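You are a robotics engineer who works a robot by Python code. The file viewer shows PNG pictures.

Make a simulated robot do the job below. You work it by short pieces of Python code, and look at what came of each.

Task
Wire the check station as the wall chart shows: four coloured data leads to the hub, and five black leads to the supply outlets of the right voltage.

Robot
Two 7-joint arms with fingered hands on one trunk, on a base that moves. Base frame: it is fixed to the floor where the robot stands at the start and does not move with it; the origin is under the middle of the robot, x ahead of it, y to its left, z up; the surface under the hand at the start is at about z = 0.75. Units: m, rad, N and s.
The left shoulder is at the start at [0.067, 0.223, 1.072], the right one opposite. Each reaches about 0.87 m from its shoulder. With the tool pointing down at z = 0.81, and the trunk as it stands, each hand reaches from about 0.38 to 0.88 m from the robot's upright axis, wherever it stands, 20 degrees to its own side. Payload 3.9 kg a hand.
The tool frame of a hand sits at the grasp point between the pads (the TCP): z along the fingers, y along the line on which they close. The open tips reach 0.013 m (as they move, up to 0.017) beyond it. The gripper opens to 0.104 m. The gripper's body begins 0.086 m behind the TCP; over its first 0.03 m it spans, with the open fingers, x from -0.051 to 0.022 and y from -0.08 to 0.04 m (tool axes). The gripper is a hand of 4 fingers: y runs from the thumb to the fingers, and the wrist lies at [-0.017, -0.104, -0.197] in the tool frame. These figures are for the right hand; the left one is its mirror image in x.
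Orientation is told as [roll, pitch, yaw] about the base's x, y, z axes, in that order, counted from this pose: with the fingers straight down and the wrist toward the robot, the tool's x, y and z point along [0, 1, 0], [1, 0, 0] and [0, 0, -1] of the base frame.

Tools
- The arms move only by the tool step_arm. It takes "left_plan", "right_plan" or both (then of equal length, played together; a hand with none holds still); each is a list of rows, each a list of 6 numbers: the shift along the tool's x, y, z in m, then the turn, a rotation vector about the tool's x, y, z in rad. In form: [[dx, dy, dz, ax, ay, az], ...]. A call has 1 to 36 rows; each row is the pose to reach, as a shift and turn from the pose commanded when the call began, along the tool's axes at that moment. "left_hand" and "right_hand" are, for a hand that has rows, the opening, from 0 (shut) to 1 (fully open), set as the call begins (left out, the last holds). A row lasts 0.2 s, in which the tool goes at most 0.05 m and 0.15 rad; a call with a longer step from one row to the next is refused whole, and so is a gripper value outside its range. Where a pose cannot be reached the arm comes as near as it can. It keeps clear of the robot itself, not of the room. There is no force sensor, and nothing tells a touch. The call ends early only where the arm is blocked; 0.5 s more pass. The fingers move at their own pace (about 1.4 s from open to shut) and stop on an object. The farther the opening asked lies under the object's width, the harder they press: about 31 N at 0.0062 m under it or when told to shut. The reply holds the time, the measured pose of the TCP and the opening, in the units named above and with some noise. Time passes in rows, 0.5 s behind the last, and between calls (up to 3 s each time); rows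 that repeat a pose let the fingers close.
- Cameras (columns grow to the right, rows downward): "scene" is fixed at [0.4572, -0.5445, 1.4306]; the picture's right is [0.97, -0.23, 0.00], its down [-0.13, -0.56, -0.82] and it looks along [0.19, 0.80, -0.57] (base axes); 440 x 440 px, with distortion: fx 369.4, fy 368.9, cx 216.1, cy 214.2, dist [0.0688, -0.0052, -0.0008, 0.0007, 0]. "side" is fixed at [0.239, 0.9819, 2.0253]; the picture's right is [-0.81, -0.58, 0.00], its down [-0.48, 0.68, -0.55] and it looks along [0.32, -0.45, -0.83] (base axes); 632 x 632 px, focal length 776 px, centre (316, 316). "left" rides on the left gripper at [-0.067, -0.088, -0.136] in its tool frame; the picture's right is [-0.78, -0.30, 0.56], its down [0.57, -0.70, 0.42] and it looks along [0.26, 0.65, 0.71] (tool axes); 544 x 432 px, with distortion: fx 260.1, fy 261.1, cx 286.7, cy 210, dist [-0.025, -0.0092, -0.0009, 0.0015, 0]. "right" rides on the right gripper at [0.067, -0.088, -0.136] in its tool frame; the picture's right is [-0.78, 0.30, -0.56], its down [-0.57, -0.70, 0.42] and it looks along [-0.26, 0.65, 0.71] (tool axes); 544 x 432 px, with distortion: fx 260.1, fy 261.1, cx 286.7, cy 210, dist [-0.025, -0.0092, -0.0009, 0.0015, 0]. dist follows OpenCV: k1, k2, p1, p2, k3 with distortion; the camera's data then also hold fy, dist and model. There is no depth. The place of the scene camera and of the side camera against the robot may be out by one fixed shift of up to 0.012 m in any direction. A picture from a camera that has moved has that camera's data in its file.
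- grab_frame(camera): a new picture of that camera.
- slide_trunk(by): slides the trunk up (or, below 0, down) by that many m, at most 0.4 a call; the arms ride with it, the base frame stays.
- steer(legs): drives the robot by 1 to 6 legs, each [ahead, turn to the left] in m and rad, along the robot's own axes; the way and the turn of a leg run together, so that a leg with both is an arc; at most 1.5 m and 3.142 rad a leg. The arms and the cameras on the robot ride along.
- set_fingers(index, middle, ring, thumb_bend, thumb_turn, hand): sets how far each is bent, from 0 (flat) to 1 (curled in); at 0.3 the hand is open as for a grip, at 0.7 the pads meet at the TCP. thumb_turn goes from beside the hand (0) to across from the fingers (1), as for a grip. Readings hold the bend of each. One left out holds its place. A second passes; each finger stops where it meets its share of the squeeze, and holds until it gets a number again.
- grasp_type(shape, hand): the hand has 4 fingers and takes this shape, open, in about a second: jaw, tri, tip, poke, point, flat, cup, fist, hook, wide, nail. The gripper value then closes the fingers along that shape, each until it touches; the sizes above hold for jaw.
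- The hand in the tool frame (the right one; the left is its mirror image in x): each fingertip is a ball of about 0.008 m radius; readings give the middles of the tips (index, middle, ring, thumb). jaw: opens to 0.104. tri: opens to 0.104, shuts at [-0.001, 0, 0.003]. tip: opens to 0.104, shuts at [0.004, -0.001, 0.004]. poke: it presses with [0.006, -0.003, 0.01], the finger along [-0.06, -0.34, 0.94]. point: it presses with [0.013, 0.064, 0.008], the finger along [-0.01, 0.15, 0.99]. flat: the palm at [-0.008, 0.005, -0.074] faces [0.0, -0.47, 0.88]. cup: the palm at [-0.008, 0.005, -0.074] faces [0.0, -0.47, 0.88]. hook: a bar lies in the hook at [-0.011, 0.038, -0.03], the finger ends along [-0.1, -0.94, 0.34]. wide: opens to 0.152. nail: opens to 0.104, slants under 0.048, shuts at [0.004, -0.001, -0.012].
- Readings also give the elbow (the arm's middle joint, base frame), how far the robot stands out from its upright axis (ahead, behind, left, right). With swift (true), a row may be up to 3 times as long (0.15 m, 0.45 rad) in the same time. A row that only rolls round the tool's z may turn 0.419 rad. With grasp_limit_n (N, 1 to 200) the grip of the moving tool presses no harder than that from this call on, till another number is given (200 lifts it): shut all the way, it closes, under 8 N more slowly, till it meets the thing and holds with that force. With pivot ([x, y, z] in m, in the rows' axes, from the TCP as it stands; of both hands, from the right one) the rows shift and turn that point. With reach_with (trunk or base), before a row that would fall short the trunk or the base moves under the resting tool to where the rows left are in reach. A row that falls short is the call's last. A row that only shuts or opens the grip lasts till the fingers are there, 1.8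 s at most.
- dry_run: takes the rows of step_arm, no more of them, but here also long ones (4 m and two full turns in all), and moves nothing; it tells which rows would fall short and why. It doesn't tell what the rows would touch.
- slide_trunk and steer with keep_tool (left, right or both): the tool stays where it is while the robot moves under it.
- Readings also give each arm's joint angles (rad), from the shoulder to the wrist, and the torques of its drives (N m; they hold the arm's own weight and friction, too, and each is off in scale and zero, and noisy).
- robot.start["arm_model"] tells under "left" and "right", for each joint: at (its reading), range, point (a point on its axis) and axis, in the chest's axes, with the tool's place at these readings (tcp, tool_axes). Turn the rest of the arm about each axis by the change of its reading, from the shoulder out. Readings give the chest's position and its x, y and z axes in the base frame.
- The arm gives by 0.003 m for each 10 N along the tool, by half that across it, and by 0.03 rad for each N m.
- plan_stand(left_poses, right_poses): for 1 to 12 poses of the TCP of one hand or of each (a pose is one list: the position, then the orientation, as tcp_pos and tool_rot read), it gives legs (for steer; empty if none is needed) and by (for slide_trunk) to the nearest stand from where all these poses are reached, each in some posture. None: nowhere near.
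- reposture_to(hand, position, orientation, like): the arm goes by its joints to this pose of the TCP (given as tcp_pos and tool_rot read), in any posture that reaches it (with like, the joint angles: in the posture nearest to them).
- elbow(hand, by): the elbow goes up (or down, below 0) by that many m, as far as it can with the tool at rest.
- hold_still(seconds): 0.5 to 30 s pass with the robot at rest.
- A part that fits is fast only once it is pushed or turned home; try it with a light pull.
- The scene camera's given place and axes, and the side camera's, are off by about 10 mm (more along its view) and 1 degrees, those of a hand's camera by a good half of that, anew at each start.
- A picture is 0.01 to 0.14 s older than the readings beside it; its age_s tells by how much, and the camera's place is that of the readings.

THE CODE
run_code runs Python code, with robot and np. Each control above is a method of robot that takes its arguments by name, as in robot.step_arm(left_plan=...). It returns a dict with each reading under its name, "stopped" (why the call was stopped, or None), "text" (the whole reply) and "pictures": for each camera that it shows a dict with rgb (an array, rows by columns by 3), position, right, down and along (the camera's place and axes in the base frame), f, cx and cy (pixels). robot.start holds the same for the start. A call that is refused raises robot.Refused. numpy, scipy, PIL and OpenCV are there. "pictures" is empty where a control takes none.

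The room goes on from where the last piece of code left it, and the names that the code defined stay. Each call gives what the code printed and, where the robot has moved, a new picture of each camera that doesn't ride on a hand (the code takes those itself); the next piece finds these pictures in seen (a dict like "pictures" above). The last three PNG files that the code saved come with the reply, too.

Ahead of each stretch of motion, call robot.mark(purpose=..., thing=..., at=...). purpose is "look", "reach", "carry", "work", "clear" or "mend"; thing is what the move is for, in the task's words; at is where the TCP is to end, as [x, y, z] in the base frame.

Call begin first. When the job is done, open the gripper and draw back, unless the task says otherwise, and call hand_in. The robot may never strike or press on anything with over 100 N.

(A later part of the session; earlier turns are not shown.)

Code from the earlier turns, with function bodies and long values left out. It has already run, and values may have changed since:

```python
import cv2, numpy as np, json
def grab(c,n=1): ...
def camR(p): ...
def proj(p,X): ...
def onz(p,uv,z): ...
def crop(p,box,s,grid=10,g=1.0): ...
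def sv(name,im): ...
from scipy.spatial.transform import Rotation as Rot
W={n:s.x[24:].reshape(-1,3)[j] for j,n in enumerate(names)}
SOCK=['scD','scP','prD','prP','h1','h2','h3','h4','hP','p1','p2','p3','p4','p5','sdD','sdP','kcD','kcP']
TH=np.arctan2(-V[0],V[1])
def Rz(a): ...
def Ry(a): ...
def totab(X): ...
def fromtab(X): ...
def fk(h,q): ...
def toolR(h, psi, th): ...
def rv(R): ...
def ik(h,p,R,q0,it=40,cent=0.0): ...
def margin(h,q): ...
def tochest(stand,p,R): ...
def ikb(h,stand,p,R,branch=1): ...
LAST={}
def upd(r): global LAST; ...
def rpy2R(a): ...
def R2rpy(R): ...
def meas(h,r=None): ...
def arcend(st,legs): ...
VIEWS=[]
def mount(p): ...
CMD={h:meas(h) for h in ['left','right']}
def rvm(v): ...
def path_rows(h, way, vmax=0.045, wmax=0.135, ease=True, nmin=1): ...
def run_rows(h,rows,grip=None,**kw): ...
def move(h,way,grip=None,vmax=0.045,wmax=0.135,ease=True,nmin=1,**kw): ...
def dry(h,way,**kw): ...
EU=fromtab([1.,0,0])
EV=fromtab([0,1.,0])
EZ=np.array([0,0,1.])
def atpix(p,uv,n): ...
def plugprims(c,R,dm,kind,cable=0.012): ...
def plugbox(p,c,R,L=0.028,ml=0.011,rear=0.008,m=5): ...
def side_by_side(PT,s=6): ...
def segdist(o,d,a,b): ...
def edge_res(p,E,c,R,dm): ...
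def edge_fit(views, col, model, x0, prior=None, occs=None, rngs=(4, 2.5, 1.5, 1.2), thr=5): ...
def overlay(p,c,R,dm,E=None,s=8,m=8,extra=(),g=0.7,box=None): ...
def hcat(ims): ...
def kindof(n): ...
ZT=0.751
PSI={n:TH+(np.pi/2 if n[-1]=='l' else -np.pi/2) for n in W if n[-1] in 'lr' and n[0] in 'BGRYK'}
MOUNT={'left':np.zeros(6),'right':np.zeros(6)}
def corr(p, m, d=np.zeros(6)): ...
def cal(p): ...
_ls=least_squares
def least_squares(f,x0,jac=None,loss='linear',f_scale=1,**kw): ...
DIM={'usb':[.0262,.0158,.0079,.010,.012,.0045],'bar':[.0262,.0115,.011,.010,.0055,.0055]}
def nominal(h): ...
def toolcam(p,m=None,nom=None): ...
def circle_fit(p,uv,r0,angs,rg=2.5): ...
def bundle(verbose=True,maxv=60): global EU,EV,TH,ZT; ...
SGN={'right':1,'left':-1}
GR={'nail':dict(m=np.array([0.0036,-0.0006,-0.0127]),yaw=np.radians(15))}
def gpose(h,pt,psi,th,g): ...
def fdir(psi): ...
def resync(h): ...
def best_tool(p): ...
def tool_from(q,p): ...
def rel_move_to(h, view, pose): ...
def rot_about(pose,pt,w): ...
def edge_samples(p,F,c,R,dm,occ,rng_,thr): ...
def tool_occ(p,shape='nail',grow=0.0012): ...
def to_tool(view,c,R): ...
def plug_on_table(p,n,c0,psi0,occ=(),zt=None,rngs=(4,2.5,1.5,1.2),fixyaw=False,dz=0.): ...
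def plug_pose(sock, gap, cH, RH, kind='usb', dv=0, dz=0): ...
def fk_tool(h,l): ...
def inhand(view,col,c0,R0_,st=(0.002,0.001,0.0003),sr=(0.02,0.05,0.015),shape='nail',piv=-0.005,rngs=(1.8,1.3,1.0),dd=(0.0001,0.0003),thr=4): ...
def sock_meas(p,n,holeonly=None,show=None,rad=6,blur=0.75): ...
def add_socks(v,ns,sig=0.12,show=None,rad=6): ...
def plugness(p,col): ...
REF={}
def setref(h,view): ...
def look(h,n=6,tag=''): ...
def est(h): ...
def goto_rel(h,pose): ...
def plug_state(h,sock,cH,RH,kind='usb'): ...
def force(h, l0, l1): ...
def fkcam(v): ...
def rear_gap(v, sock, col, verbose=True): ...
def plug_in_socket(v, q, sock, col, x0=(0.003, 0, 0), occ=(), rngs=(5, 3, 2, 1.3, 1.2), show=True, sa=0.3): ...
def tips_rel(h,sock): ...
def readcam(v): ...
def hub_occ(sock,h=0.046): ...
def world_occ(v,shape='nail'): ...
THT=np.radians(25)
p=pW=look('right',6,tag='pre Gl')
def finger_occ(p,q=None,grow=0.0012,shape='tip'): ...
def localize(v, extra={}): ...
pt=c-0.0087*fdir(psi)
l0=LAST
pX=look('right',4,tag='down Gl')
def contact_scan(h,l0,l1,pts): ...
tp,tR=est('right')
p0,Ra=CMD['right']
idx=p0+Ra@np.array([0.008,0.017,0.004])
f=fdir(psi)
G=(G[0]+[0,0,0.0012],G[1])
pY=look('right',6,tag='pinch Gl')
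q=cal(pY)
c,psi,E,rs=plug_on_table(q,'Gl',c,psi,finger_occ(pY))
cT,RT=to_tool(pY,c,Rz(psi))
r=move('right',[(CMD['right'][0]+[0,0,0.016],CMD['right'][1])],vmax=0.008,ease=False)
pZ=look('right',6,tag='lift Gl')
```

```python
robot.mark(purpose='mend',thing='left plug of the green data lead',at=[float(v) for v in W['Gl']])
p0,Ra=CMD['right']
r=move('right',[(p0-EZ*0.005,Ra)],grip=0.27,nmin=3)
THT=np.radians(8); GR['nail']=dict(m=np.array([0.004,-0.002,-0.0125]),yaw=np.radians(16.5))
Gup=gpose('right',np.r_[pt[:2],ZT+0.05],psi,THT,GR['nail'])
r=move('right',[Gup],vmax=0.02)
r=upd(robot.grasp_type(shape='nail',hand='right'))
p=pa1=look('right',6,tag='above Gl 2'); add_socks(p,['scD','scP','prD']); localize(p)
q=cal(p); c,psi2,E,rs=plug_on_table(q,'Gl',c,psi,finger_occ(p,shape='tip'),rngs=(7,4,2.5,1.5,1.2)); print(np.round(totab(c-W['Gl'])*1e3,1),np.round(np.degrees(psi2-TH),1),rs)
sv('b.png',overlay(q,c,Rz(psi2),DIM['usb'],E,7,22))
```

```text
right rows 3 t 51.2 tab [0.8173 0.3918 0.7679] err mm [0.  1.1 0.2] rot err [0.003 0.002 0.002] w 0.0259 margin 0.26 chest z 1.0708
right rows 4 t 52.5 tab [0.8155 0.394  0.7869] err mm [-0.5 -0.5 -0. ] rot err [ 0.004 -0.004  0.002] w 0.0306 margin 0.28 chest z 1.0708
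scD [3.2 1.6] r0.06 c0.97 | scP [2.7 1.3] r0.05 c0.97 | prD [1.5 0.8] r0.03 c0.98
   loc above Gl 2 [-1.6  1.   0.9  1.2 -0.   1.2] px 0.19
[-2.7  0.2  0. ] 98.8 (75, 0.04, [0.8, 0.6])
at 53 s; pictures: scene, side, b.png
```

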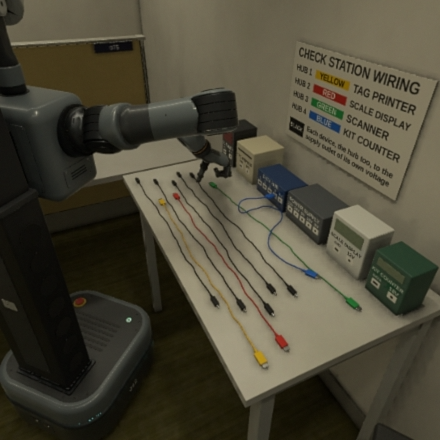

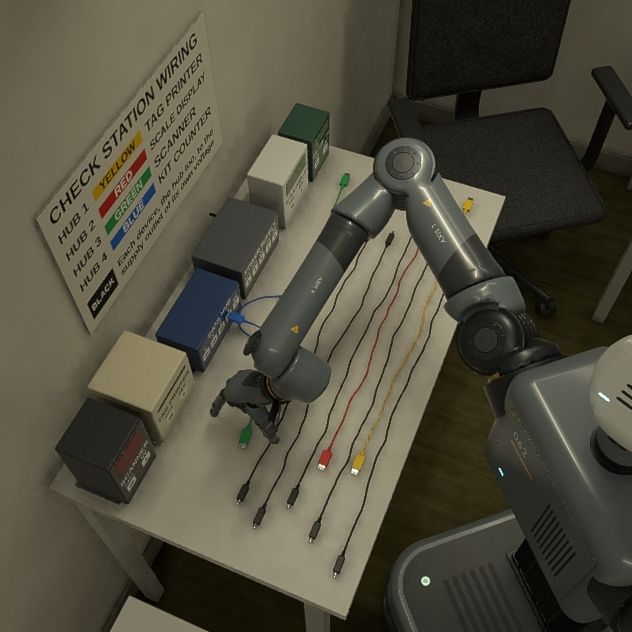

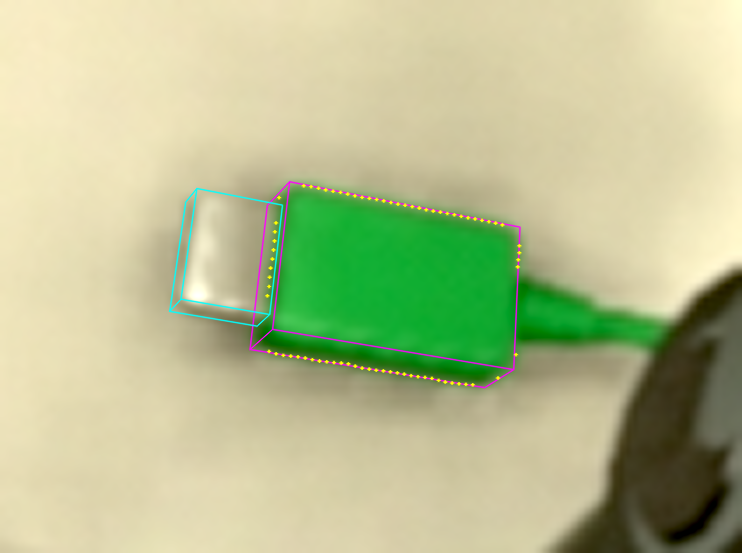

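```python
GR['nail']=dict(m=np.array([0.004,-0.0028,-0.0125]),yaw=np.radians(16.5),roll=np.radians(3),th=np.radians(8),press=0.0062,shape='nail')
def gpose(h,pt,psi,th,g):
    m=g['m']*[SGN[h],1,1]; R=rvm(-SGN[h]*fdir(psi)*g.get('roll',0))@toolR(h,psi,th)@Rz(SGN[h]*g['yaw']); return np.array(pt)-R@m,R
def vis_socks(v,h):
    # sockets that the view shows clear of the hand
    q=cal(v); out=[]
    for n in SOCK:
        if n in DONE or (W[n]-q['position'])@q['along']<0.05: continue
        uv=proj(q,W[n])[0]; d=W[n]-q['position']; dist=np.linalg.norm(d)
        x=uv[0] if h=='right' else 573.4-uv[0]
        if dist<0.42 and d@EU/dist>0.12 and 10<uv[0]<534 and 10<uv[1]<422 and (x<255 or uv[1]<135+max(0,x-390)*0.4): out.append(n)
    return out
def loc_view(h,tag,n=6,rad=6):
    v=look(h,n,tag); add_socks(v,vis_socks(v,h),rad=rad); localize(v); return v
DONE={'h4':'B'}
PL={}
def see_plug(v,n,c,psi,shape,rngs=(4,2.5,1.5,1.2)):
    q=cal(v); c2,psi2,E,rs=plug_on_table(q,n,c,psi,finger_occ(v,shape=shape),rngs=rngs); tp,tR=best_tool(v)
    print('   plug',n,np.round(totab(c2),4),'moved',np.round(totab(c2-c)[:2]*1e3,1),'yaw %.1f'%np.degrees(psi2-TH),rs,'tips',np.round((tp+v['tips'][[0,3]]@tR.T-c2)@Rz(psi2)*1e3,1).tolist())
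    PL[n]=(c2,psi2); return c2,psi2,overlay(q,c2,Rz(psi2),DIM[kindof(n)],E,5,18,[(o[0],o[2]) for o in finger_occ(v,grow=0,shape=shape)[::2]])
def pinch_pose(h,n,g,back,height):
    c,psi=PL[n]; pt=c-back*fdir(psi); pt[2]=ZT+height; return goto_rel(h,gpose(h,pt,psi,g['th'],g))
PL['Gl']=(c,psi2); g=GR['nail']; BACK=0.0092
robot.mark(purpose='mend',thing='left plug of the green data lead',at=[float(v) for v in pinch_pose('right','Gl',g,BACK,g['press'])[0]])
r=move('right',[pinch_pose('right','Gl',g,BACK,0.017)],grip=0.235,nmin=7)
v=loc_view('right','pre Gl 2'); c,psi,im1=see_plug(v,'Gl',*PL['Gl'],'nail'); l0=LAST
r=move('right',[pinch_pose('right','Gl',g,BACK,g['press'])],vmax=0.006); print(force('right',l0,LAST))
v=loc_view('right','down Gl 2',4); c,psi,im2=see_plug(v,'Gl',*PL['Gl'],'nail')
sv('a.png',hcat([im1,im2]))
```

```text
right rows 7 t 55.3 tab [0.8178 0.3962 0.7532] err mm [0.3 2.8 0.1] rot err [0.007 0.002 0.004] w 0.0259 margin 0.29 chest z 1.0713
scP [-0.   0.8] r0.04 c0.99 | prD [-1.2  0.2] r0.04 c0.99 | prP [-1.3  0.1] r0.03 c0.98
   loc pre Gl 2 [-1.3 -0.7  1.5 -0.5  0.3 -0.1] px 0.2
   plug Gl [0.8118 0.4053 0.7539] moved [0.1 0. ] yaw 99.1 (73, 0.05, [0.5, 0.5]) tips [[-9.0, -21.2, 12.9], [-5.9, 19.4, 13.0]]
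right rows 4 t 56.3 tab [0.8184 0.3942 0.7445] err mm [1.  2.1 1.6] rot err [ 0.009  0.003 -0.001] w 0.024 margin 0.3 chest z 1.0732
[-1.4 -0.4  5.6]
scP [ 0.7 -0.9] r0.06 c0.98 | prD [ 0.5 -0.9] r0.05 c0.98 | prP [ 0.7 -0.8] r0.04 c0.98
   loc down Gl 2 [-0.5  0.  -0.5  0.1  0.9  0.2] px 0.18
   plug Gl [0.8119 0.405  0.7539] moved [ 0.1 -0.3] yaw 99.1 (76, 0.06, [0.7, 0.5]) tips [[-10.2, -22.1, 5.7], [-7.1, 19.0, 4.3]]
at 56 s; pictures: scene, side, a.png
```

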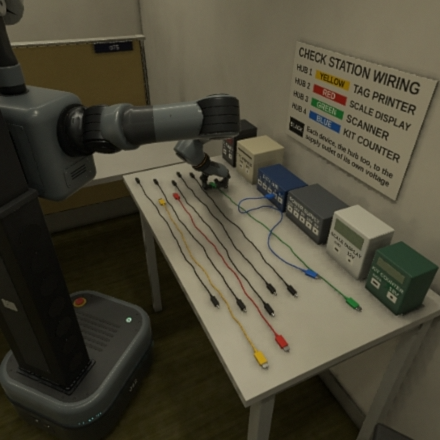

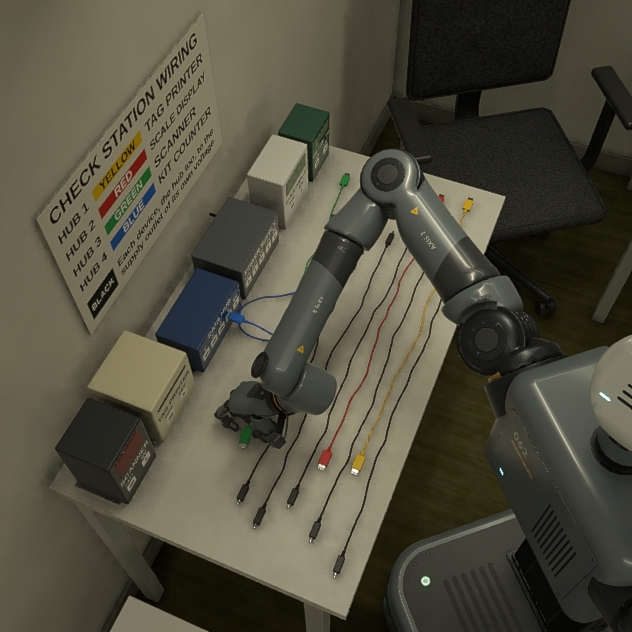

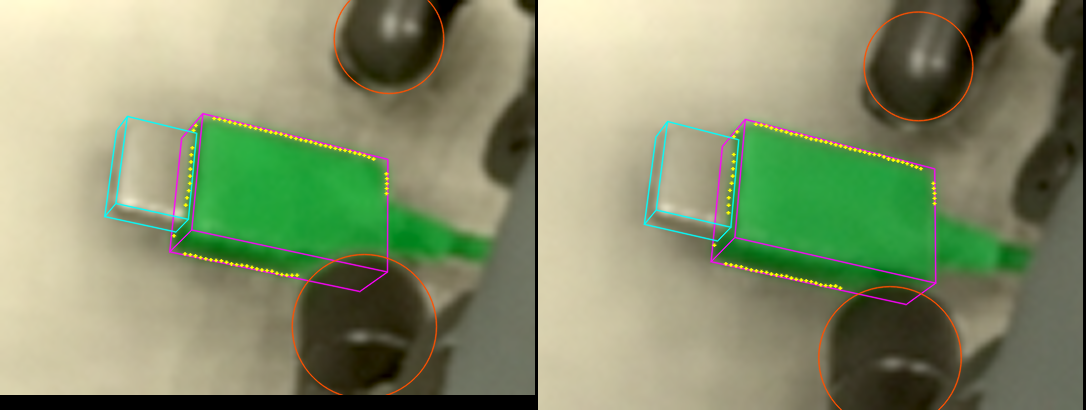

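```python
HOLD={}
def pinch_and_lift(h,n,g,lim=5,lift=0.024):
    l0=LAST
    r=run_rows(h,[[0.]*6],grip=0,grasp_limit_n=lim)
    v=loc_view(h,'pinch '+n); c,psi,im=see_plug(v,n,*PL[n],g['shape'],rngs=(6,4,2.5,1.5,1.2)); cT,RT=to_tool(v,c,Rz(psi))
    c1,R1,_=inhand(v,n[0],cT,RT,shape=g['shape'],dd=(0.0005,0.0005),piv=-0.009)
    r=move(h,[(CMD[h][0]+[0,0,lift],CMD[h][1])],vmax=0.008,ease=False)
    v2=look(h,6,'lift '+n); c2,R2,im2=inhand(v2,n[0],cT,RT,shape=g['shape'],dd=(0.0005,0.0005),piv=-0.009,rngs=(2.5,1.8,1.2))
    HOLD[h]=dict(n=n,cT=cT,RT=RT,c1=c1,R1=R1,c=c2,R=R2,g=g,ref=v,views=[v,v2])
    s=1 if h=='right' else -1; box=(245,215,330,295) if h=='right' else (243,215,328,295)
    return hcat([im,im2]+[crop(x,box,5,0,0.6) for x in (v,v2)])
robot.mark(purpose='carry',thing='left plug of the green data lead to hub socket 3',at=[float(v) for v in W['h3']-0.03*EU])
sv('a.png',pinch_and_lift('right','Gl',g))
```

```text
right rows 1 t 57.2 tab [0.8174 0.3935 0.7431] err mm [0.  1.4 0.2] rot err [ 0.008  0.001 -0.003] w 0.0165 margin 0.3 chest z 1.0731
prD [-0.2  0.4] r0.05 c0.98 | prP [-0.4  0.1] r0.03 c0.98
   loc pinch Gl [-0.7  0.   0.6  0.1 -0.2 -0.5] px 0.06
   plug Gl [0.8145 0.4052 0.7539] moved [2.6 0.2] yaw 100.1 (55, 0.05, [0.5, 0.5]) tips [[-9.5, -13.3, 4.1], [-7.4, 16.5, 3.9]]
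pinch Gl shift mm [-0.03 -0.04  0.  ] rot deg [ 0.   0.6 -0.1] dim [-0.   0.1] [(55, 0.05)] tip moved [-0.06 -0.09 -0.31]
right rows 4 t 58.4 tab [0.8168 0.3915 0.7675] err mm [-0.7 -0.6  0.6] rot err [ 0.007  0.001 -0.003] w 0.0126 margin 0.27 chest z 1.0731
lift Gl shift mm [ 0.06  0.35 -0.03] rot deg [0.1 1.3 0.2] dim [-0.3 -0. ] [(56, 0.08)] tip moved [-0.01  0.44 -0.76]
at 58 s; pictures: scene, side
```

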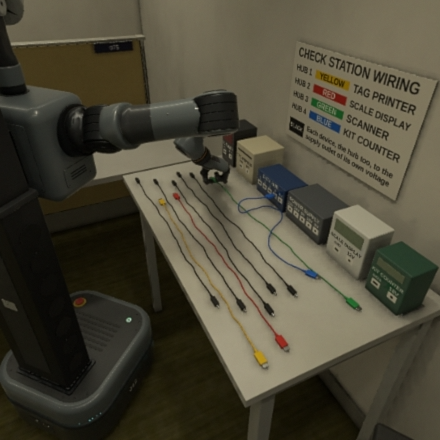

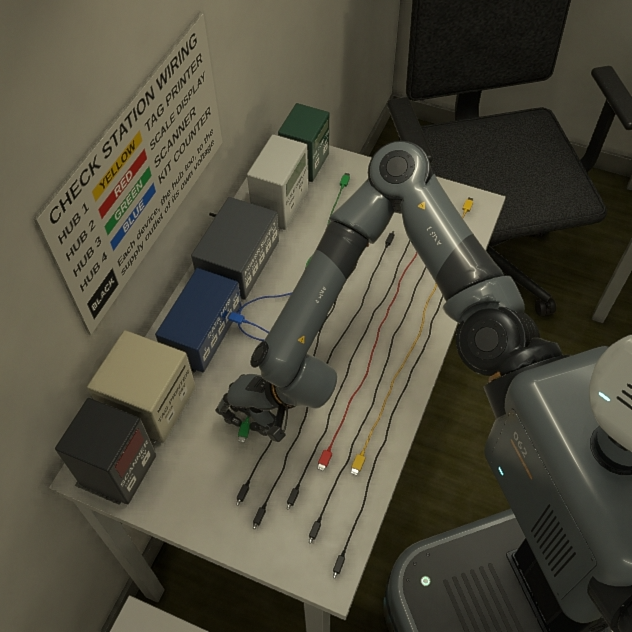

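```python
DIM['usb']=[.0272,.0161,.008,.0098,.012,.0045]
def tip_pose(h,sock,depth,yaw=0,dv=0,dz=0,pitch=0):
    H=HOLD[h]; dm=DIM[kindof(H['n'])]; Rp=Rz(TH+yaw)@Ry(pitch); c=W[sock]+EU*depth+EV*dv+EZ*dz-Rp[:,0]*(dm[0]/2+dm[3]); R=Rp@H['R'].T
    return c-R@H['c'],R
def stand_now(): 
    A=np.array(LAST['chest axes']); p=LAST['chest position']; return np.array([p[0],p[1],np.arctan2(A[0,1],A[0,0]),p[2]])
def chk(h,poses,st=None,q=None):
    st=stand_now() if st is None else st; q=np.array(LAST[h+'_joint angles']) if q is None else q; out=[]
    for p,R in poses:
        pc,Rc=tochest(st,p,R); q,e=ik(h,pc,Rc,q,60,0.5); out.append(round(float(margin(h,q)),2) if e<2e-3 else -1)
    return out
H=HOLD['right']; H['c'],H['R']=(H['c']+H['cT'])/2+0,H['RT']
YW=np.radians(-12)
print(chk('right',[tip_pose('right','h3',d,YW) for d in(-0.085,0.004)]))
G=tip_pose('right','h3',-0.085,YW,dv=0.003,dz=0.014); p0,Ra=CMD['right']; w=Rot.from_matrix(Ra.T@G[1]).as_rotvec()
robot.mark(purpose='carry',thing='left plug of the green data lead to hub socket 3',at=[float(v) for v in tip_pose('right','h3',0.004,YW)[0]])
r=move('right',[(fromtab([0.815,0.34,0.815]),Ra@rvm(w*0.4)),G],vmax=0.03,grip=0,grasp_limit_n=13)
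v=loc_view('right','pre h3')
def track(h,v,rngs=(2,1.4,1.0)):
    H=HOLD[h]; c,R,im=inhand(v,H['n'][0],H['cT'],H['RT'],shape=H['g']['shape'],dd=(0.0005,0.0005),piv=-0.009,rngs=rngs); H['views'].append(v); return c,R,im
c2,R2,im=track('right',v)
sv('a.png',crop(v,(0,0,544,432),1.6,0,0.7)); sv('b.png',hcat([im]+[crop(x,(245,215,330,295),6,10,0.6) for x in (H['ref'],v)]))
```

```text
[0.28, 0.29]
right rows 16 t 62.0 tab [0.8203 0.2446 0.7948] err mm [-0.  -0.3 -0. ] rot err [ 0.006 -0.001  0.005] w 0.0113 margin 0.2 chest z 1.0723
h2 [-0.8 -0.3] r0.12 c0.93 | h3 [-0.6 -0.2] r0.13 c0.83 | hP(x) [ 0.  -2.4] r0.13 c0.84 | p1 [ 0.2 -1.8] r0.10 c0.86 | p2 [ 0.3 -2.1] r0.10 c0.83
   loc pre h3 [ 0.2 -0.5 -1.7  0.9  0.9  1. ] px 0.62
pre h3 shift mm [ 0.01  0.28 -0.03] rot deg [0.1 0.3 0.2] dim [-0.5 -0.1] [(56, 0.05)] tip moved [-0.01  0.41 -0.2 ]
at 62 s; pictures: scene, side, a.png, b.png
```

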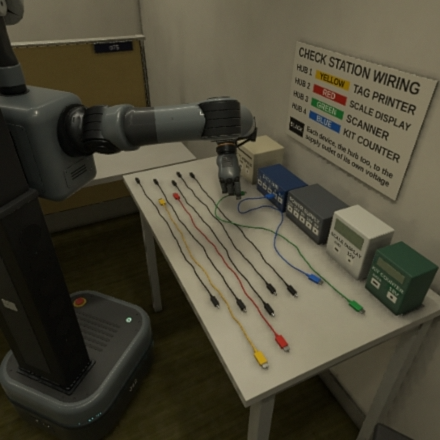

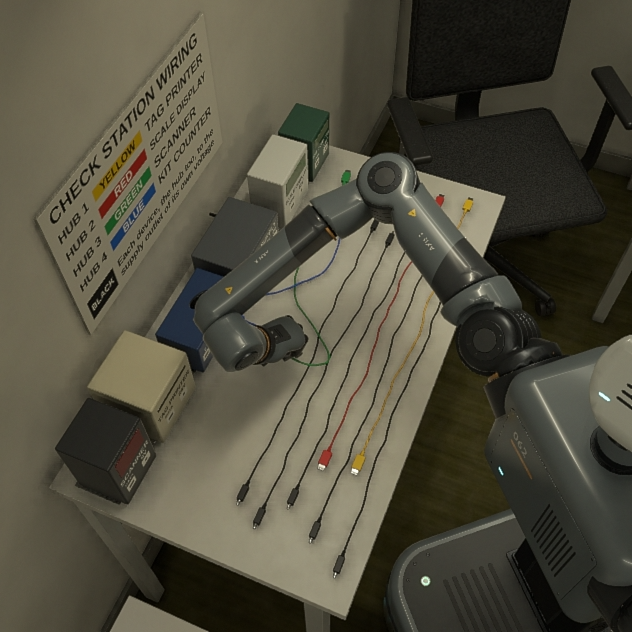

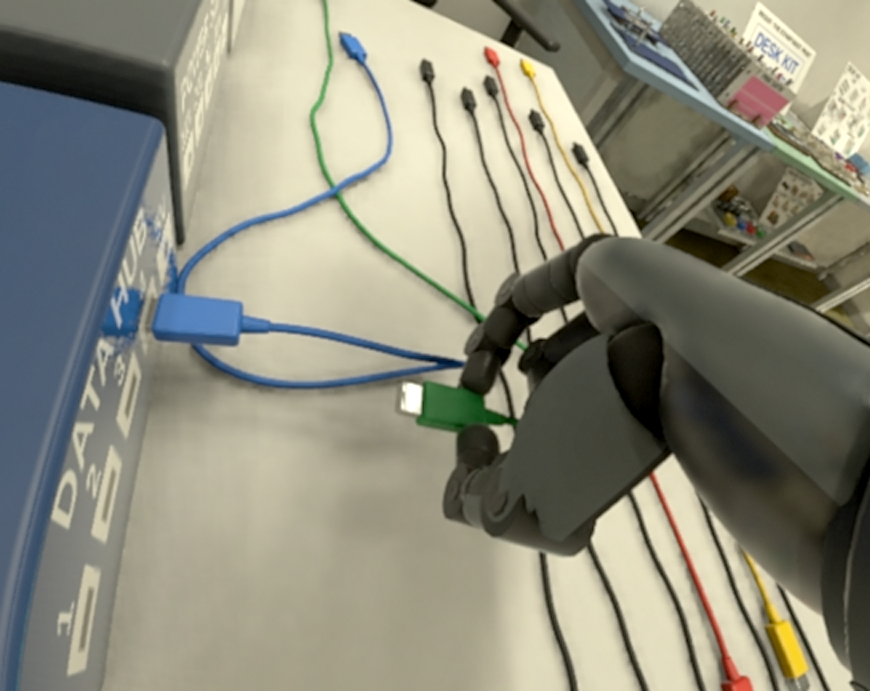

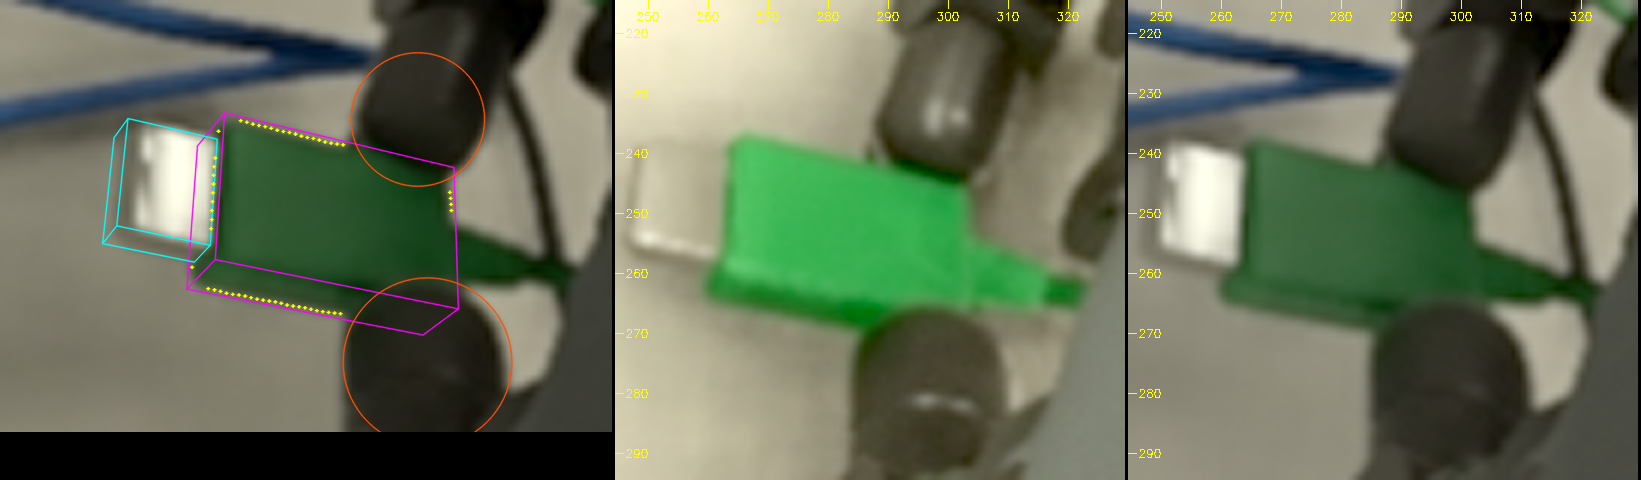

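```python
add_socks(v,['h1','h2','h3','p1','p2']); 
def refs(h,last=12):
    for x in [x for x in VIEWS if x['hand']==h and 'log' in x and len(x['obs'])>=2][-last:]:
        tp,tR=best_tool(x); fp,fR=fk_tool(h,x['log']); print(x['tag'],np.round(totab(tp-fp)*1e3,1),np.round(totab(rv(tR@fR.T))*1e3,1),end=' | ')
    print()
q=cal(v)
for n in ['K1r','K2r','K4r','K5r','Rr','Yr']:
    c,psi,E,rs=plug_on_table(q,n,W[n],PSI[n],rngs=(2.5,1.5,1.2),fixyaw=True); print(n,np.round(proj(q,c)[0]-proj(q,W[n])[0],1),end=' '); v['obs'][n]=(proj(q,c)[0],0.35)
print(); bundle(); localize(v); refs('right')
q=cal(v); print({n:np.round(v['obs'][n][0]-proj(q,W[n])[0],2).tolist() for n in v['obs']})
c5,R5,im=plug_in_socket(v,q,'h4','B',(0.0,0,0),rngs=(3,2,1.3))
```

```text
h2 [-0.  -0.3] r0.12 c0.94 | h3 [-0.   0.5] r0.13 c0.90 | p1 [0.1 0. ] r0.10 c0.89 | p2 [ 0.1 -0.3] r0.11 c0.87
K1r [-0.4  0.5] K2r [-0.5  0.3] K4r [-0.5  0.4] K5r [-0.7  0.1] Rr [-0.3  0.4] Yr [0.  0.1] 
mount L [  4.7   0.5   8.7 -10.3  -8.1  -7.6] sd [2.  2.5 2.  4.4 3.1 1.6]
mount R [-1.4 -1.1 -5.3  2.8  0.9  9.3] sd [0.3 0.3 0.6 0.9 0.8 1. ]
TH 12.985 U 0.9405 Z 0.7901 ZT 0.7499 sd [1.3 0.5 0.6 0.6] pitch 30.98 47.92 chi 0.63 view noise [0.58 0.62 0.7  0.62 0.36 0.36]
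   loc pre h3 [ 0.1 -0.1 -1.6  0.5  1.6  0.5] px 0.52
pinch2 Bl [0.3 0.2 0.1] [ 0.8 -0.2 -1.5] | lift Bl [ 0.2 -0.1 -0.5] [-0.3 -0.  -0.7] | pre h4 [-0.   0.3 -0.3] [ 0.4 -1.4  0.4] | after h4 [-0.6 -1.   0.5] [ 0.1  0.1 -4.4] | pre Gl [-1.6  0.5  1.2] [-0.9  1.7 -1.4] | down Gl [-1.6  0.8  0. ] [-0.8  0.3  1.8] | pinch Gl [-0.5  0.9  0.7] [ 2.3 -2.6  1.1] | above Gl 2 [-0.9  0.7  0.8] [-1.7  0.6  0.2] | pre Gl 2 [-0.4  0.6  0.6] [ 0.2 -2.1  1.3] | down Gl 2 [-0.   0.2 -1. ] [ 0.5 -0.5  0. ] | pinch Gl [ 0.9  0.4 -0.7] [0.7 0.4 1. ] | pre h3 [-0.3 -0.4 -1.3] [ 0.9 -0.1 -0.1] | 
{'h2': [-0.06, -0.09], 'h3': [-0.03, 0.52], 'p1': [0.08, -0.02], 'p2': [0.13, -0.42], 'K1r': [-0.11, 0.22], 'K2r': [-0.18, 0.05], 'K4r': [-0.13, 0.16], 'K5r': [-0.26, -0.09], 'Rr': [0.0, 0.05], 'Yr': [0.28, -0.21]}
    h4 gap 0.7 pitch 0.5 yaw -0.1 shift [2.5 3.6] [(99, 0.07)]
at 62 s; pictures: none, as the robot has not moved
```

```python
REF['right']=(REF['right'][0]+EZ*0.0004,REF['right'][1])
H['c'],H['R']=H['cT']+H['RT']@np.array([0,0.0002,0]),H['RT']@rvm(np.radians([0,-0.2,0.2]))
def est2(h):
    # joint angles, plus a share of what the two noisy pose readings say (they include the arm's give)
    tp,tR=est(h); tm,_=meas(h); return tp,tR,tm-tp
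def state(h,sock):
    H=HOLD[h]; tp,tR,dm_=est2(h); c=tp+tR@H['c']; R=tR@H['R']; dm=DIM[kindof(H['n'])]; e=totab(c+R[:,0]*(dm[0]/2+dm[3])-W[sock])
    print('   tip depth %.1f lat %.2f up %.2f'%tuple(e*1e3),'rpy',np.round(np.degrees(Rot.from_matrix(Rz(-TH)@R).as_euler('xyz')),1),'read-fk',np.round(totab(dm_)*1e3,1)); return e
def line_up(h,sock,yaw=0,dv=0,dz=0,depth=-0.0035,tol=0.0005,via=None):
    G=goto_rel(h,tip_pose(h,sock,depth-0.001,yaw,dv,dz))
    move(h,([] if via is None else [via])+[G],vmax=0.022); e=state(h,sock)
    for k in range(2):
        if max(abs(e[1]-dv),abs(e[2]-dz))<tol: break
        G=goto_rel(h,tip_pose(h,sock,max(e[0]+0.001,depth) if e[0]<-0.003 else e[0],yaw,dv,dz)); move(h,[G],nmin=1); e=state(h,sock)
    return e
def push(h,d,dv=0,dz=0,step=0.002,**kw):
    return move(h,[(CMD[h][0]+EU*d+EV*dv+EZ*dz,CMD[h][1])],vmax=step,ease=False,**kw)
e=line_up('right','h3',YW,dv=-0.0002); l0=LAST
va=look('right',4,'at h3')
robot.mark(purpose='work',thing='press the green data lead into hub socket 3',at=[float(x) for x in tip_pose('right','h3',0.005,YW)[0]])
push('right',0.0055-e[0],-0.0002-e[1],-e[2]); e=state('right','h3'); print(force('right',l0,LAST))
vb=look('right',4,'in h3')
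sv('a.png',hcat([crop(x,(235,180,335,300),6,10,0.6) for x in (va,vb)]))
```

```text
right rows 6 t 63.7 tab [0.9022 0.2432 0.7826] err mm [1.  1.5 1. ] rot err [ 0.009 -0.001  0.007] w 0.0113 margin 0.19 chest z 1.0728
   tip depth -4.9 lat 0.49 up 0.48 rpy [  0.3   0.  -12. ] read-fk [1.6 0.5 1.2]
right rows 1 t 64.2 tab [0.9013 0.2414 0.7816] err mm [-1.3  0.4  0.5] rot err [0.006 0.003 0.004] w 0.0113 margin 0.18 chest z 1.0728
   tip depth -3.5 lat -1.34 up -0.07 rpy [ -0.4   0.2 -12.1] read-fk [-0.7  0.6  0.7]
right rows 1 t 64.8 tab [0.9036 0.244  0.7817] err mm [0.  1.9 0.6] rot err [ 0.004 -0.006  0.005] w 0.0113 margin 0.19 chest z 1.0728
   tip depth -1.7 lat 1.50 up 1.00 rpy [  0.2  -0.7 -12. ] read-fk [-0.3  0.4  0.2]
right rows 4 t 66.1 tab [0.9085 0.2421 0.7796] err mm [-2.3  1.6 -0.5] rot err [ 0.003 -0.004  0.005] w 0.0114 margin 0.19 chest z 1.0722
   tip depth 3.7 lat -1.31 up -1.61 rpy [  0.1  -0.5 -12. ] read-fk [-0.8  1.2  0.7]
[-3.5  0.2 -0.2]
at 66 s; pictures: scene, side, a.png
```

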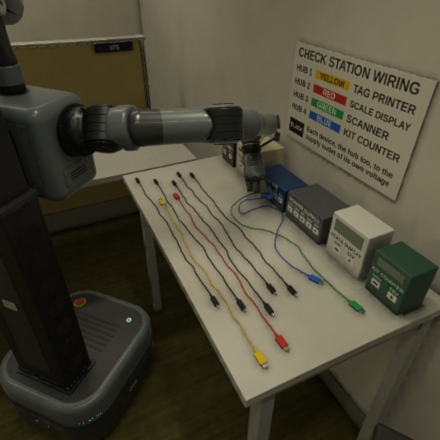

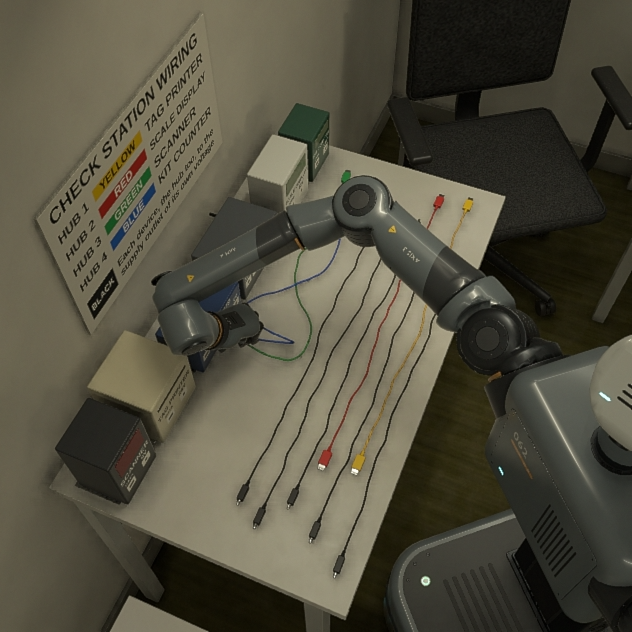

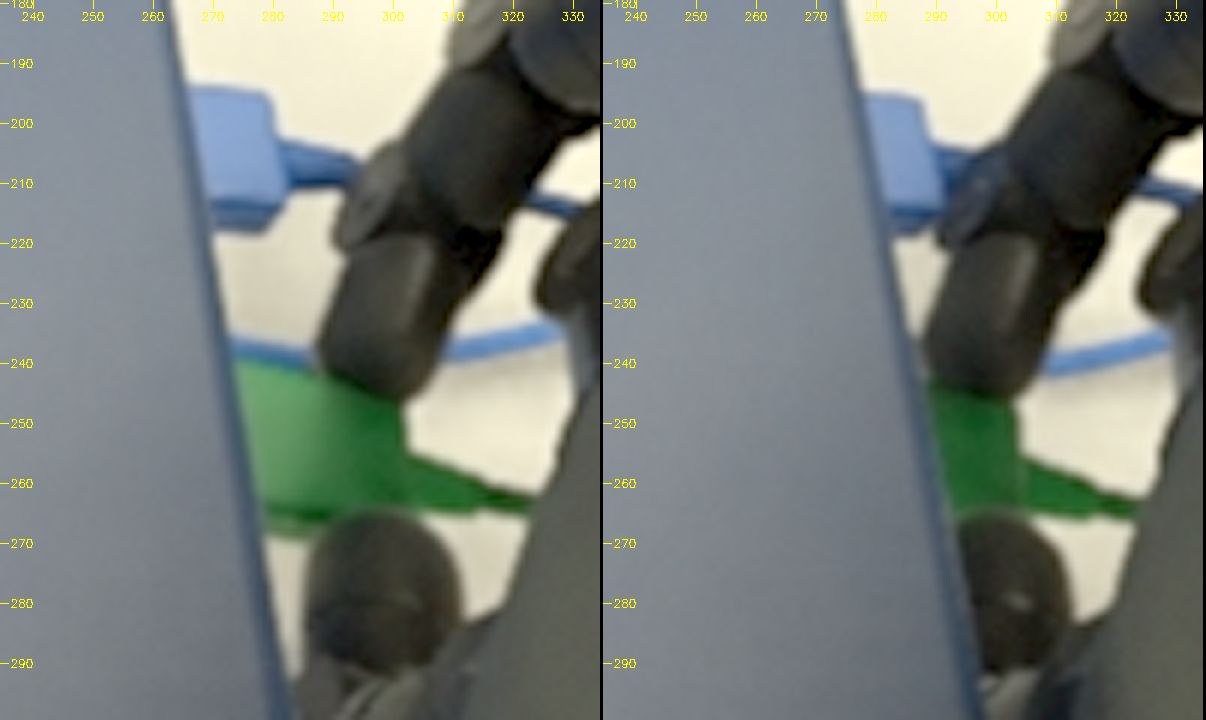

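```python
push('right',0.0022,0.0008,0.0008); e=state('right','h3'); print(force('right',l0,LAST))
vc=look('right',4,'in2 h3')
sv('a.png',hcat([crop(x,(235,180,335,300),6,10,0.6) for x in (vb,vc)]))
```

```text
right rows 2 t 66.8 tab [0.9095 0.2428 0.7807] err mm [-3.5  1.5 -0.2] rot err [ 0.005 -0.005  0.004] w 0.0105 margin 0.19 chest z 1.0722
   tip depth 4.3 lat -0.61 up -1.19 rpy [ -0.1  -0.4 -12.1] read-fk [-0.4  1.2  1.3]
[-5.1 -0.3 -0.3]
at 67 s; pictures: scene, side, a.png
```

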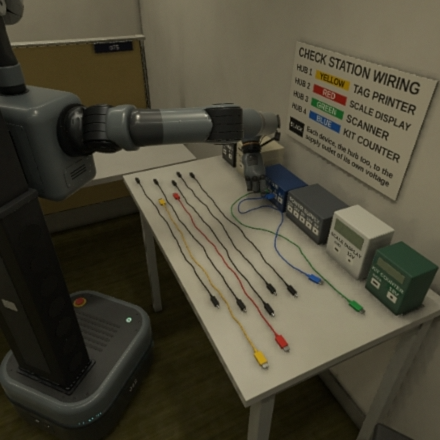

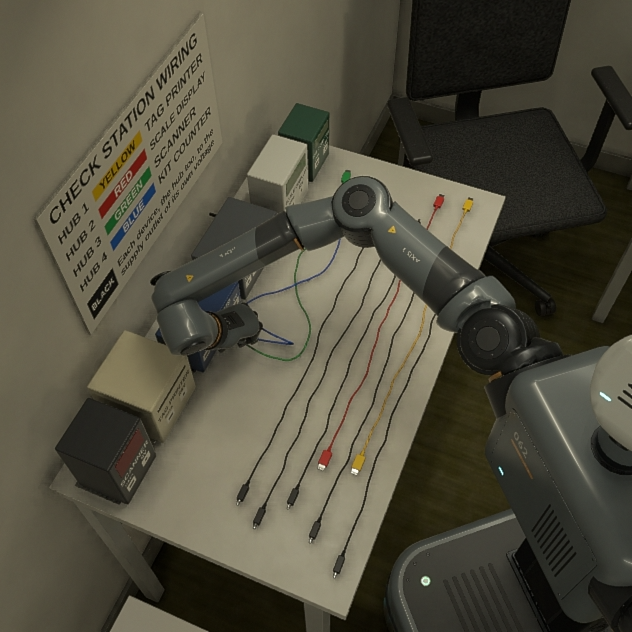

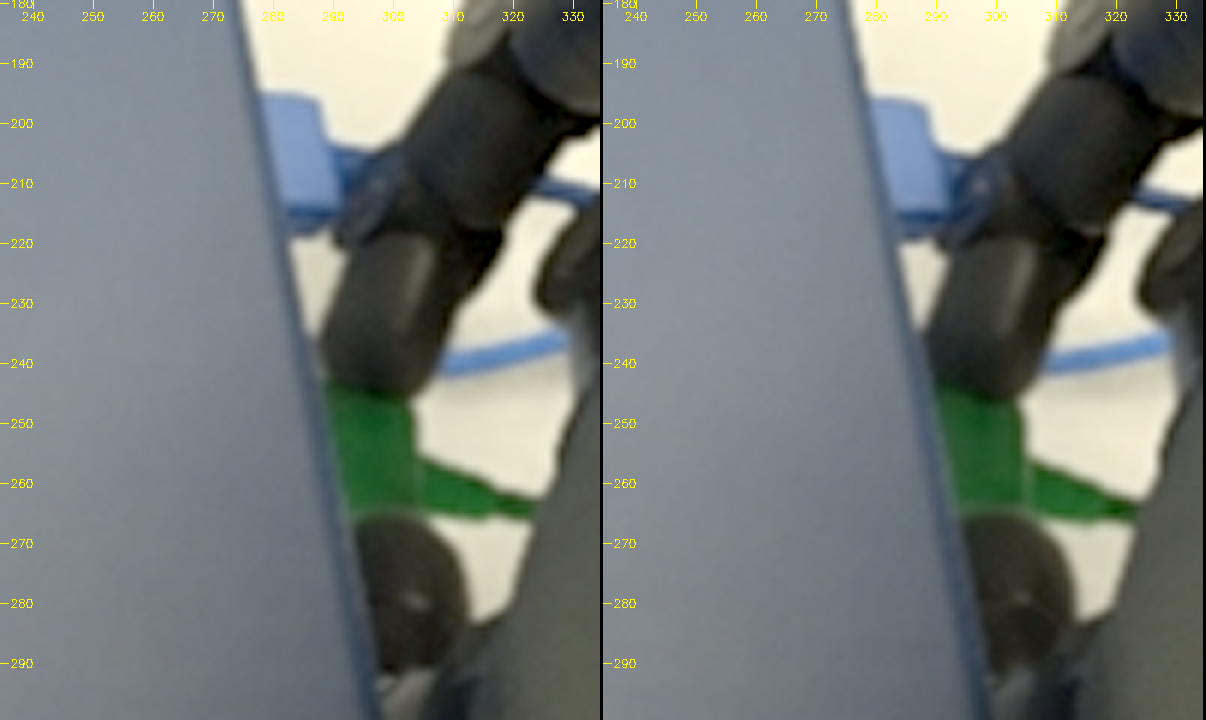

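```python
fy=fdir(TH+YW); p0,Ra=CMD['right']
robot.mark(purpose='work',thing='press the green data lead home in hub socket 3',at=[float(x) for x in p0-fy*0.016])
r=move('right',[(p0-fy*0.0165-EZ*0.002,Ra)],grip=0.19,vmax=0.007); l1=LAST
tips_rel('right','h3')
vd=look('right',6,'back h3')
c5,R5,im=plug_in_socket(vd,fkcam(vd),'h3','G',(0.0065,0,YW),world_occ(vd)+hub_occ('h3'))
print('rear centre',np.round(totab(c5-R5[:,0]*0.0136-W['h3'])*1e3,1))
sv('a.png',hcat([crop(vd,(235,180,335,300),6,10,0.6),im]))
```

```text
right rows 4 t 68.2 tab [0.8963 0.2451 0.7786] err mm [-0.5  0.4 -0.3] rot err [ 0.008 -0.005  0.005] w 0.0203 margin 0.2 chest z 1.0705
    tips rel socket [[-46.8, -10.2, -1.6], [-36.7, 26.2, -0.3]]
    h3 gap 6.5 pitch -0.0 yaw -12.0 shift [-0.  0.] [None]
rear centre [-33.   7.   0.]
at 68 s; pictures: scene, side, a.png
```

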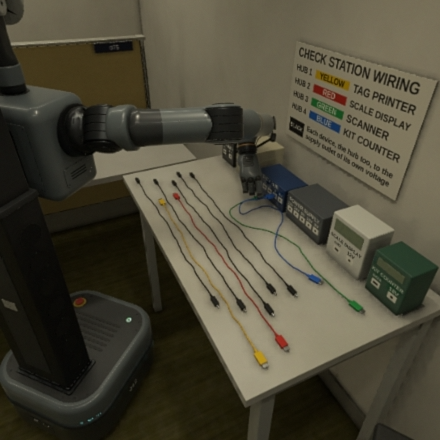

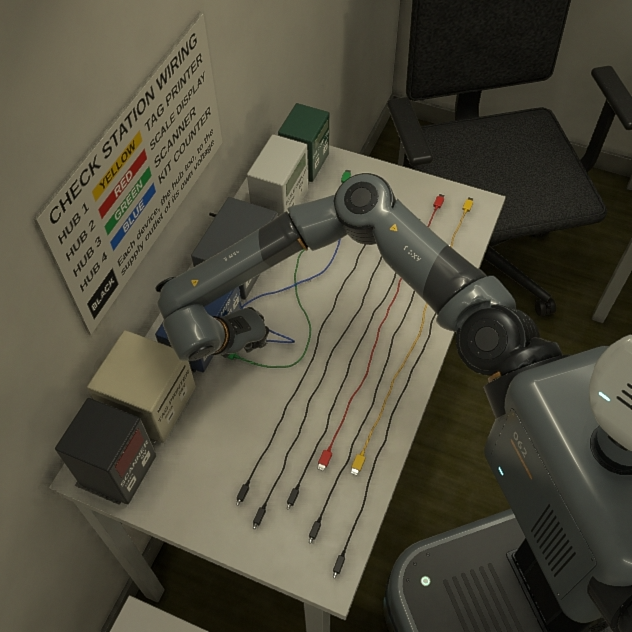

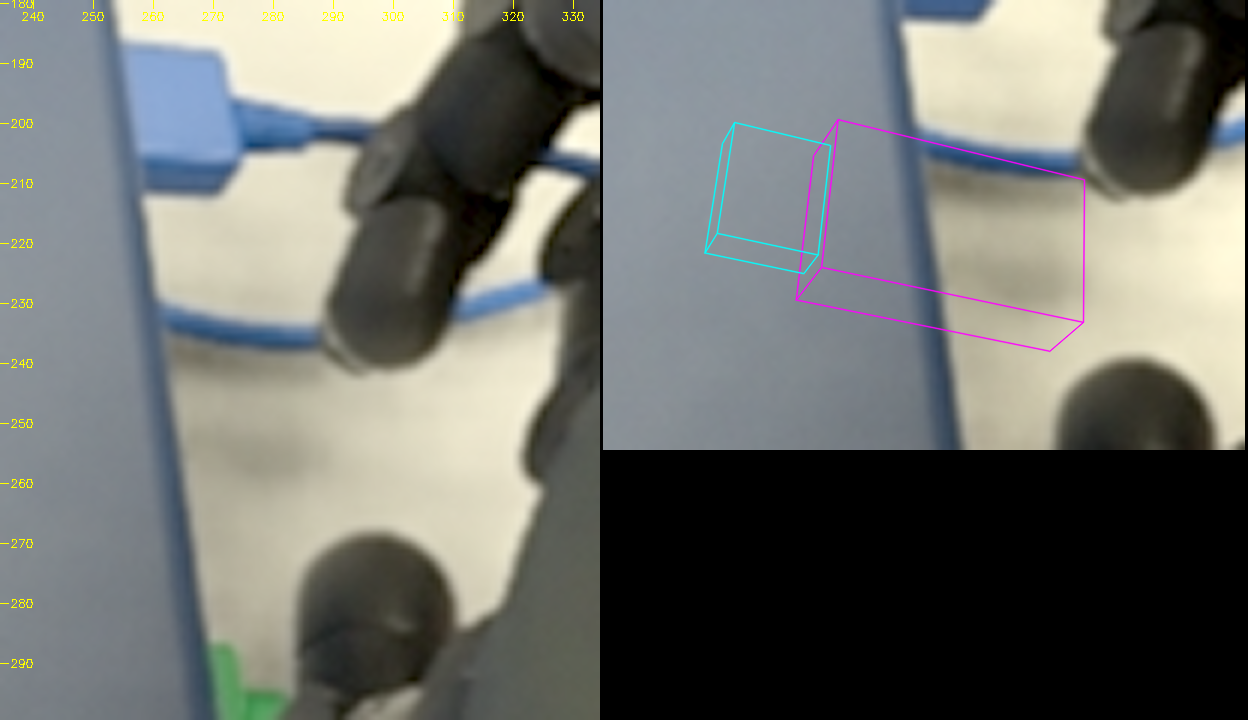

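```python
sv('a.png',crop(vd,(130,100,430,432),3,20,0.6))
sd=grab('side',4); sd['hand']=None; sd['cam']='side'
sv('b.png',crop(sd,(180,300,330,400),7,10,0.7))
```

```text
at 68 s; pictures: a.png, b.png
```

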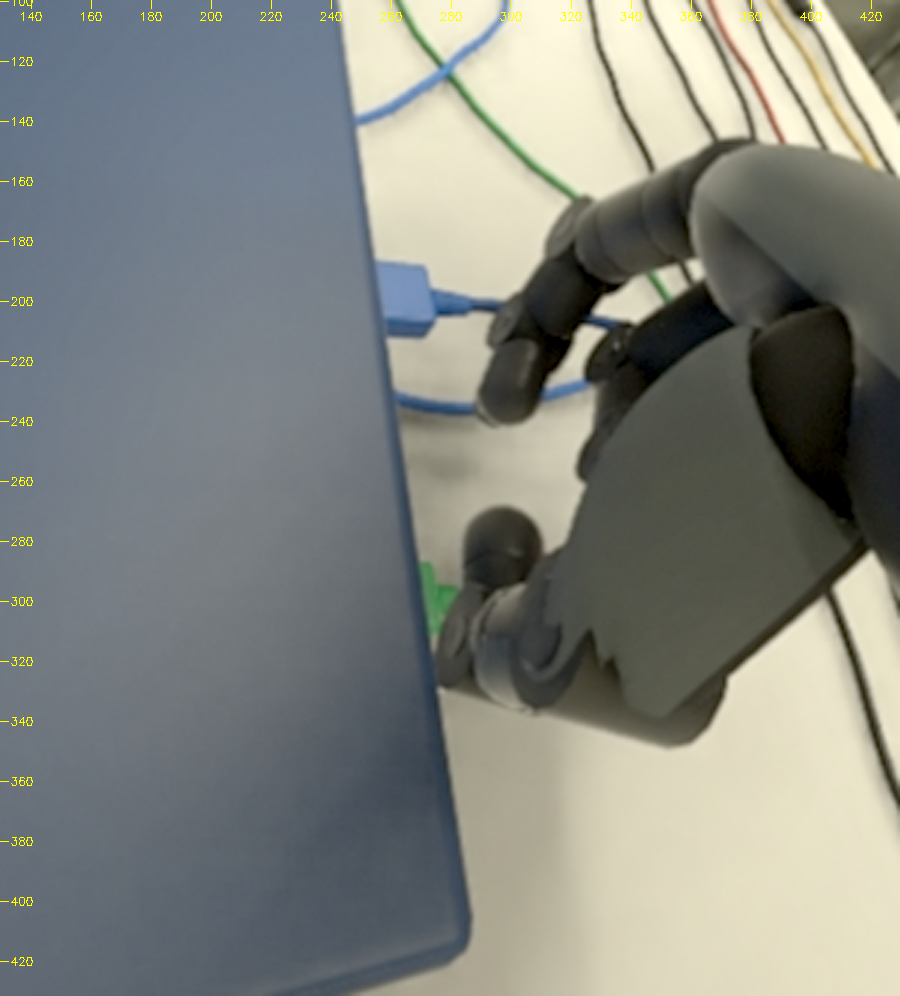

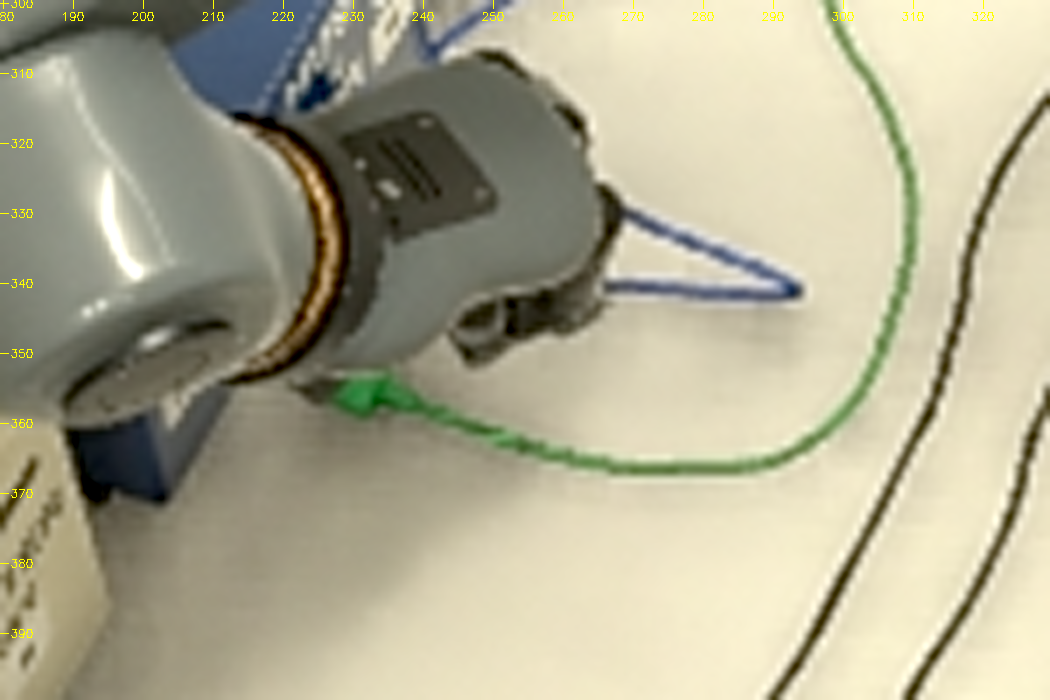

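```python
qs=cal(sd); print(np.round(totab(onz(qs,(237,356),0.755)[0]),4),np.round(totab(onz(qs,(222,354),0.755)[0]),4),np.round(totab(onz(fkcam(vd),(275,299),0.757)[0]),4))
for roll in (8,15,22):
  for yaw in (9,17):
    gq=dict(m=np.array([0.007,0.017,0.0]),yaw=np.radians(yaw),roll=np.radians(roll),th=np.radians(8))
    print(roll,yaw,chk('right',[gpose('right',fromtab(x),TH+np.radians(a),gq['th'],gq) for x,a in [([0.85,0.275,0.81],-3),([0.895,0.275,0.758],-3),([0.83,0.236,0.8],-4),([0.918,0.236,0.794],-4),([0.918,0.298,0.794],-4)]]))
print(LAST['right_joint angles'])
```

```text
[0.8977 0.263  0.755 ] [0.926  0.2699 0.755 ] [0.9041 0.2629 0.757 ]
8 9 [0.19, 0.29, 0.2, 0.26, 0.24]
8 17 [0.18, 0.29, 0.2, 0.25, 0.23]
15 9 [0.14, 0.23, 0.14, 0.2, 0.18]
15 17 [0.13, 0.23, 0.14, 0.19, 0.17]
22 9 [0.09, 0.18, 0.09, 0.15, 0.13]
22 17 [0.09, 0.17, 0.09, 0.14, 0.11]
[0.923, 1.576, -1.26, 1.442, -1.688, 1.812, -0.197]
at 68 s; pictures: none, as the robot has not moved
```

```python
gq=dict(m=np.array([0.007,0.017,0.0]),yaw=np.radians(9),roll=np.radians(13),th=np.radians(8))
for z in (1.11,1.14):
    st=stand_now(); st[3]=z
    print(z,chk('right',[gpose('right',fromtab(x),TH+np.radians(a),gq['th'],gq) for x,a in [([0.85,0.275,0.81],-3),([0.895,0.275,0.758],-3),([0.83,0.236,0.8],-4),([0.918,0.236,0.794],-4)]],st),
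      chk('right',[gpose('right',fromtab(x),TH+np.radians(a),np.radians(15),GR['tip']) for x,a in [([0.77,0.495,0.76],90),([0.83,0.522,0.8],0),([0.918,0.522,0.794],0)]],st))
robot.mark(purpose='mend',thing='left plug of the green data lead',at=[float(x) for x in fromtab([0.895,0.25,0.76])])
p0,Ra=CMD['right']
G=gpose('right',fromtab([0.852,0.275,0.815]),TH+np.radians(-10),gq['th'],dict(gq,roll=np.radians(8)))
r=move('right',[(p0-EU*0.015+EZ*0.018+EV*0.006,Ra),G],vmax=0.025,grasp_limit_n=200)
r=upd(robot.slide_trunk(by=0.05,keep_tool='right')); print(r['right_tcp_pos'],r['chest position'],r['right_joint angles'])
r=upd(robot.set_fingers(hand='right',index=0.47,thumb_bend=0.76,thumb_turn=0.93)); print(r['right_fingertips'],r['right_bend'],r['right_width'],r['right_shape'])
v=loc_view('right','above Gl 3')
c,psi,im=see_plug(v,'Gl',onz(qs,(229.5,355),0.754)[0],TH-np.radians(12),'tip',rngs=(8,5,3,2,1.3))
sv('a.png',crop(v,(130,130,400,400),3.5,20,0.6)); sv('b.png',im)
```

```text
1.11 [0.21, 0.31, 0.22, 0.28] [0.38, 0.33, 0.32]
1.14 [0.26, 0.35, 0.28, 0.32] [0.42, 0.36, 0.35]
right rows 5 t 69.7 tab [0.851  0.2934 0.8122] err mm [0.1 0.3 0.3] rot err [ 0.003 -0.001  0.003] w 0.0206 margin 0.01 chest z 1.0705
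[0.7638, 0.4777, 0.8099] [0.1533, 0.4102, 1.122] [0.972, 1.461, -1.311, 1.585, -1.782, 1.899, -0.127]
[[0.0084, 0.0261, -0.0003], [-0.0107, -0.0042, -0.0462], [-0.0295, -0.0071, -0.0541], [0.0112, 0.006, -0.0054]] [0.59, 0.93, 0.95, 0.79, 0.96] 0.0055 fingers

   plug Gl [0.9172 0.2626 0.7539] moved [ 5.  -3.3] yaw -2.3 (82, 0.06, [0.5, 0.8]) tips [[-67.4, 1.3, 61.9], [-59.7, 20.5, 65.1]]
at 72 s; pictures: scene, side, a.png, b.png
```

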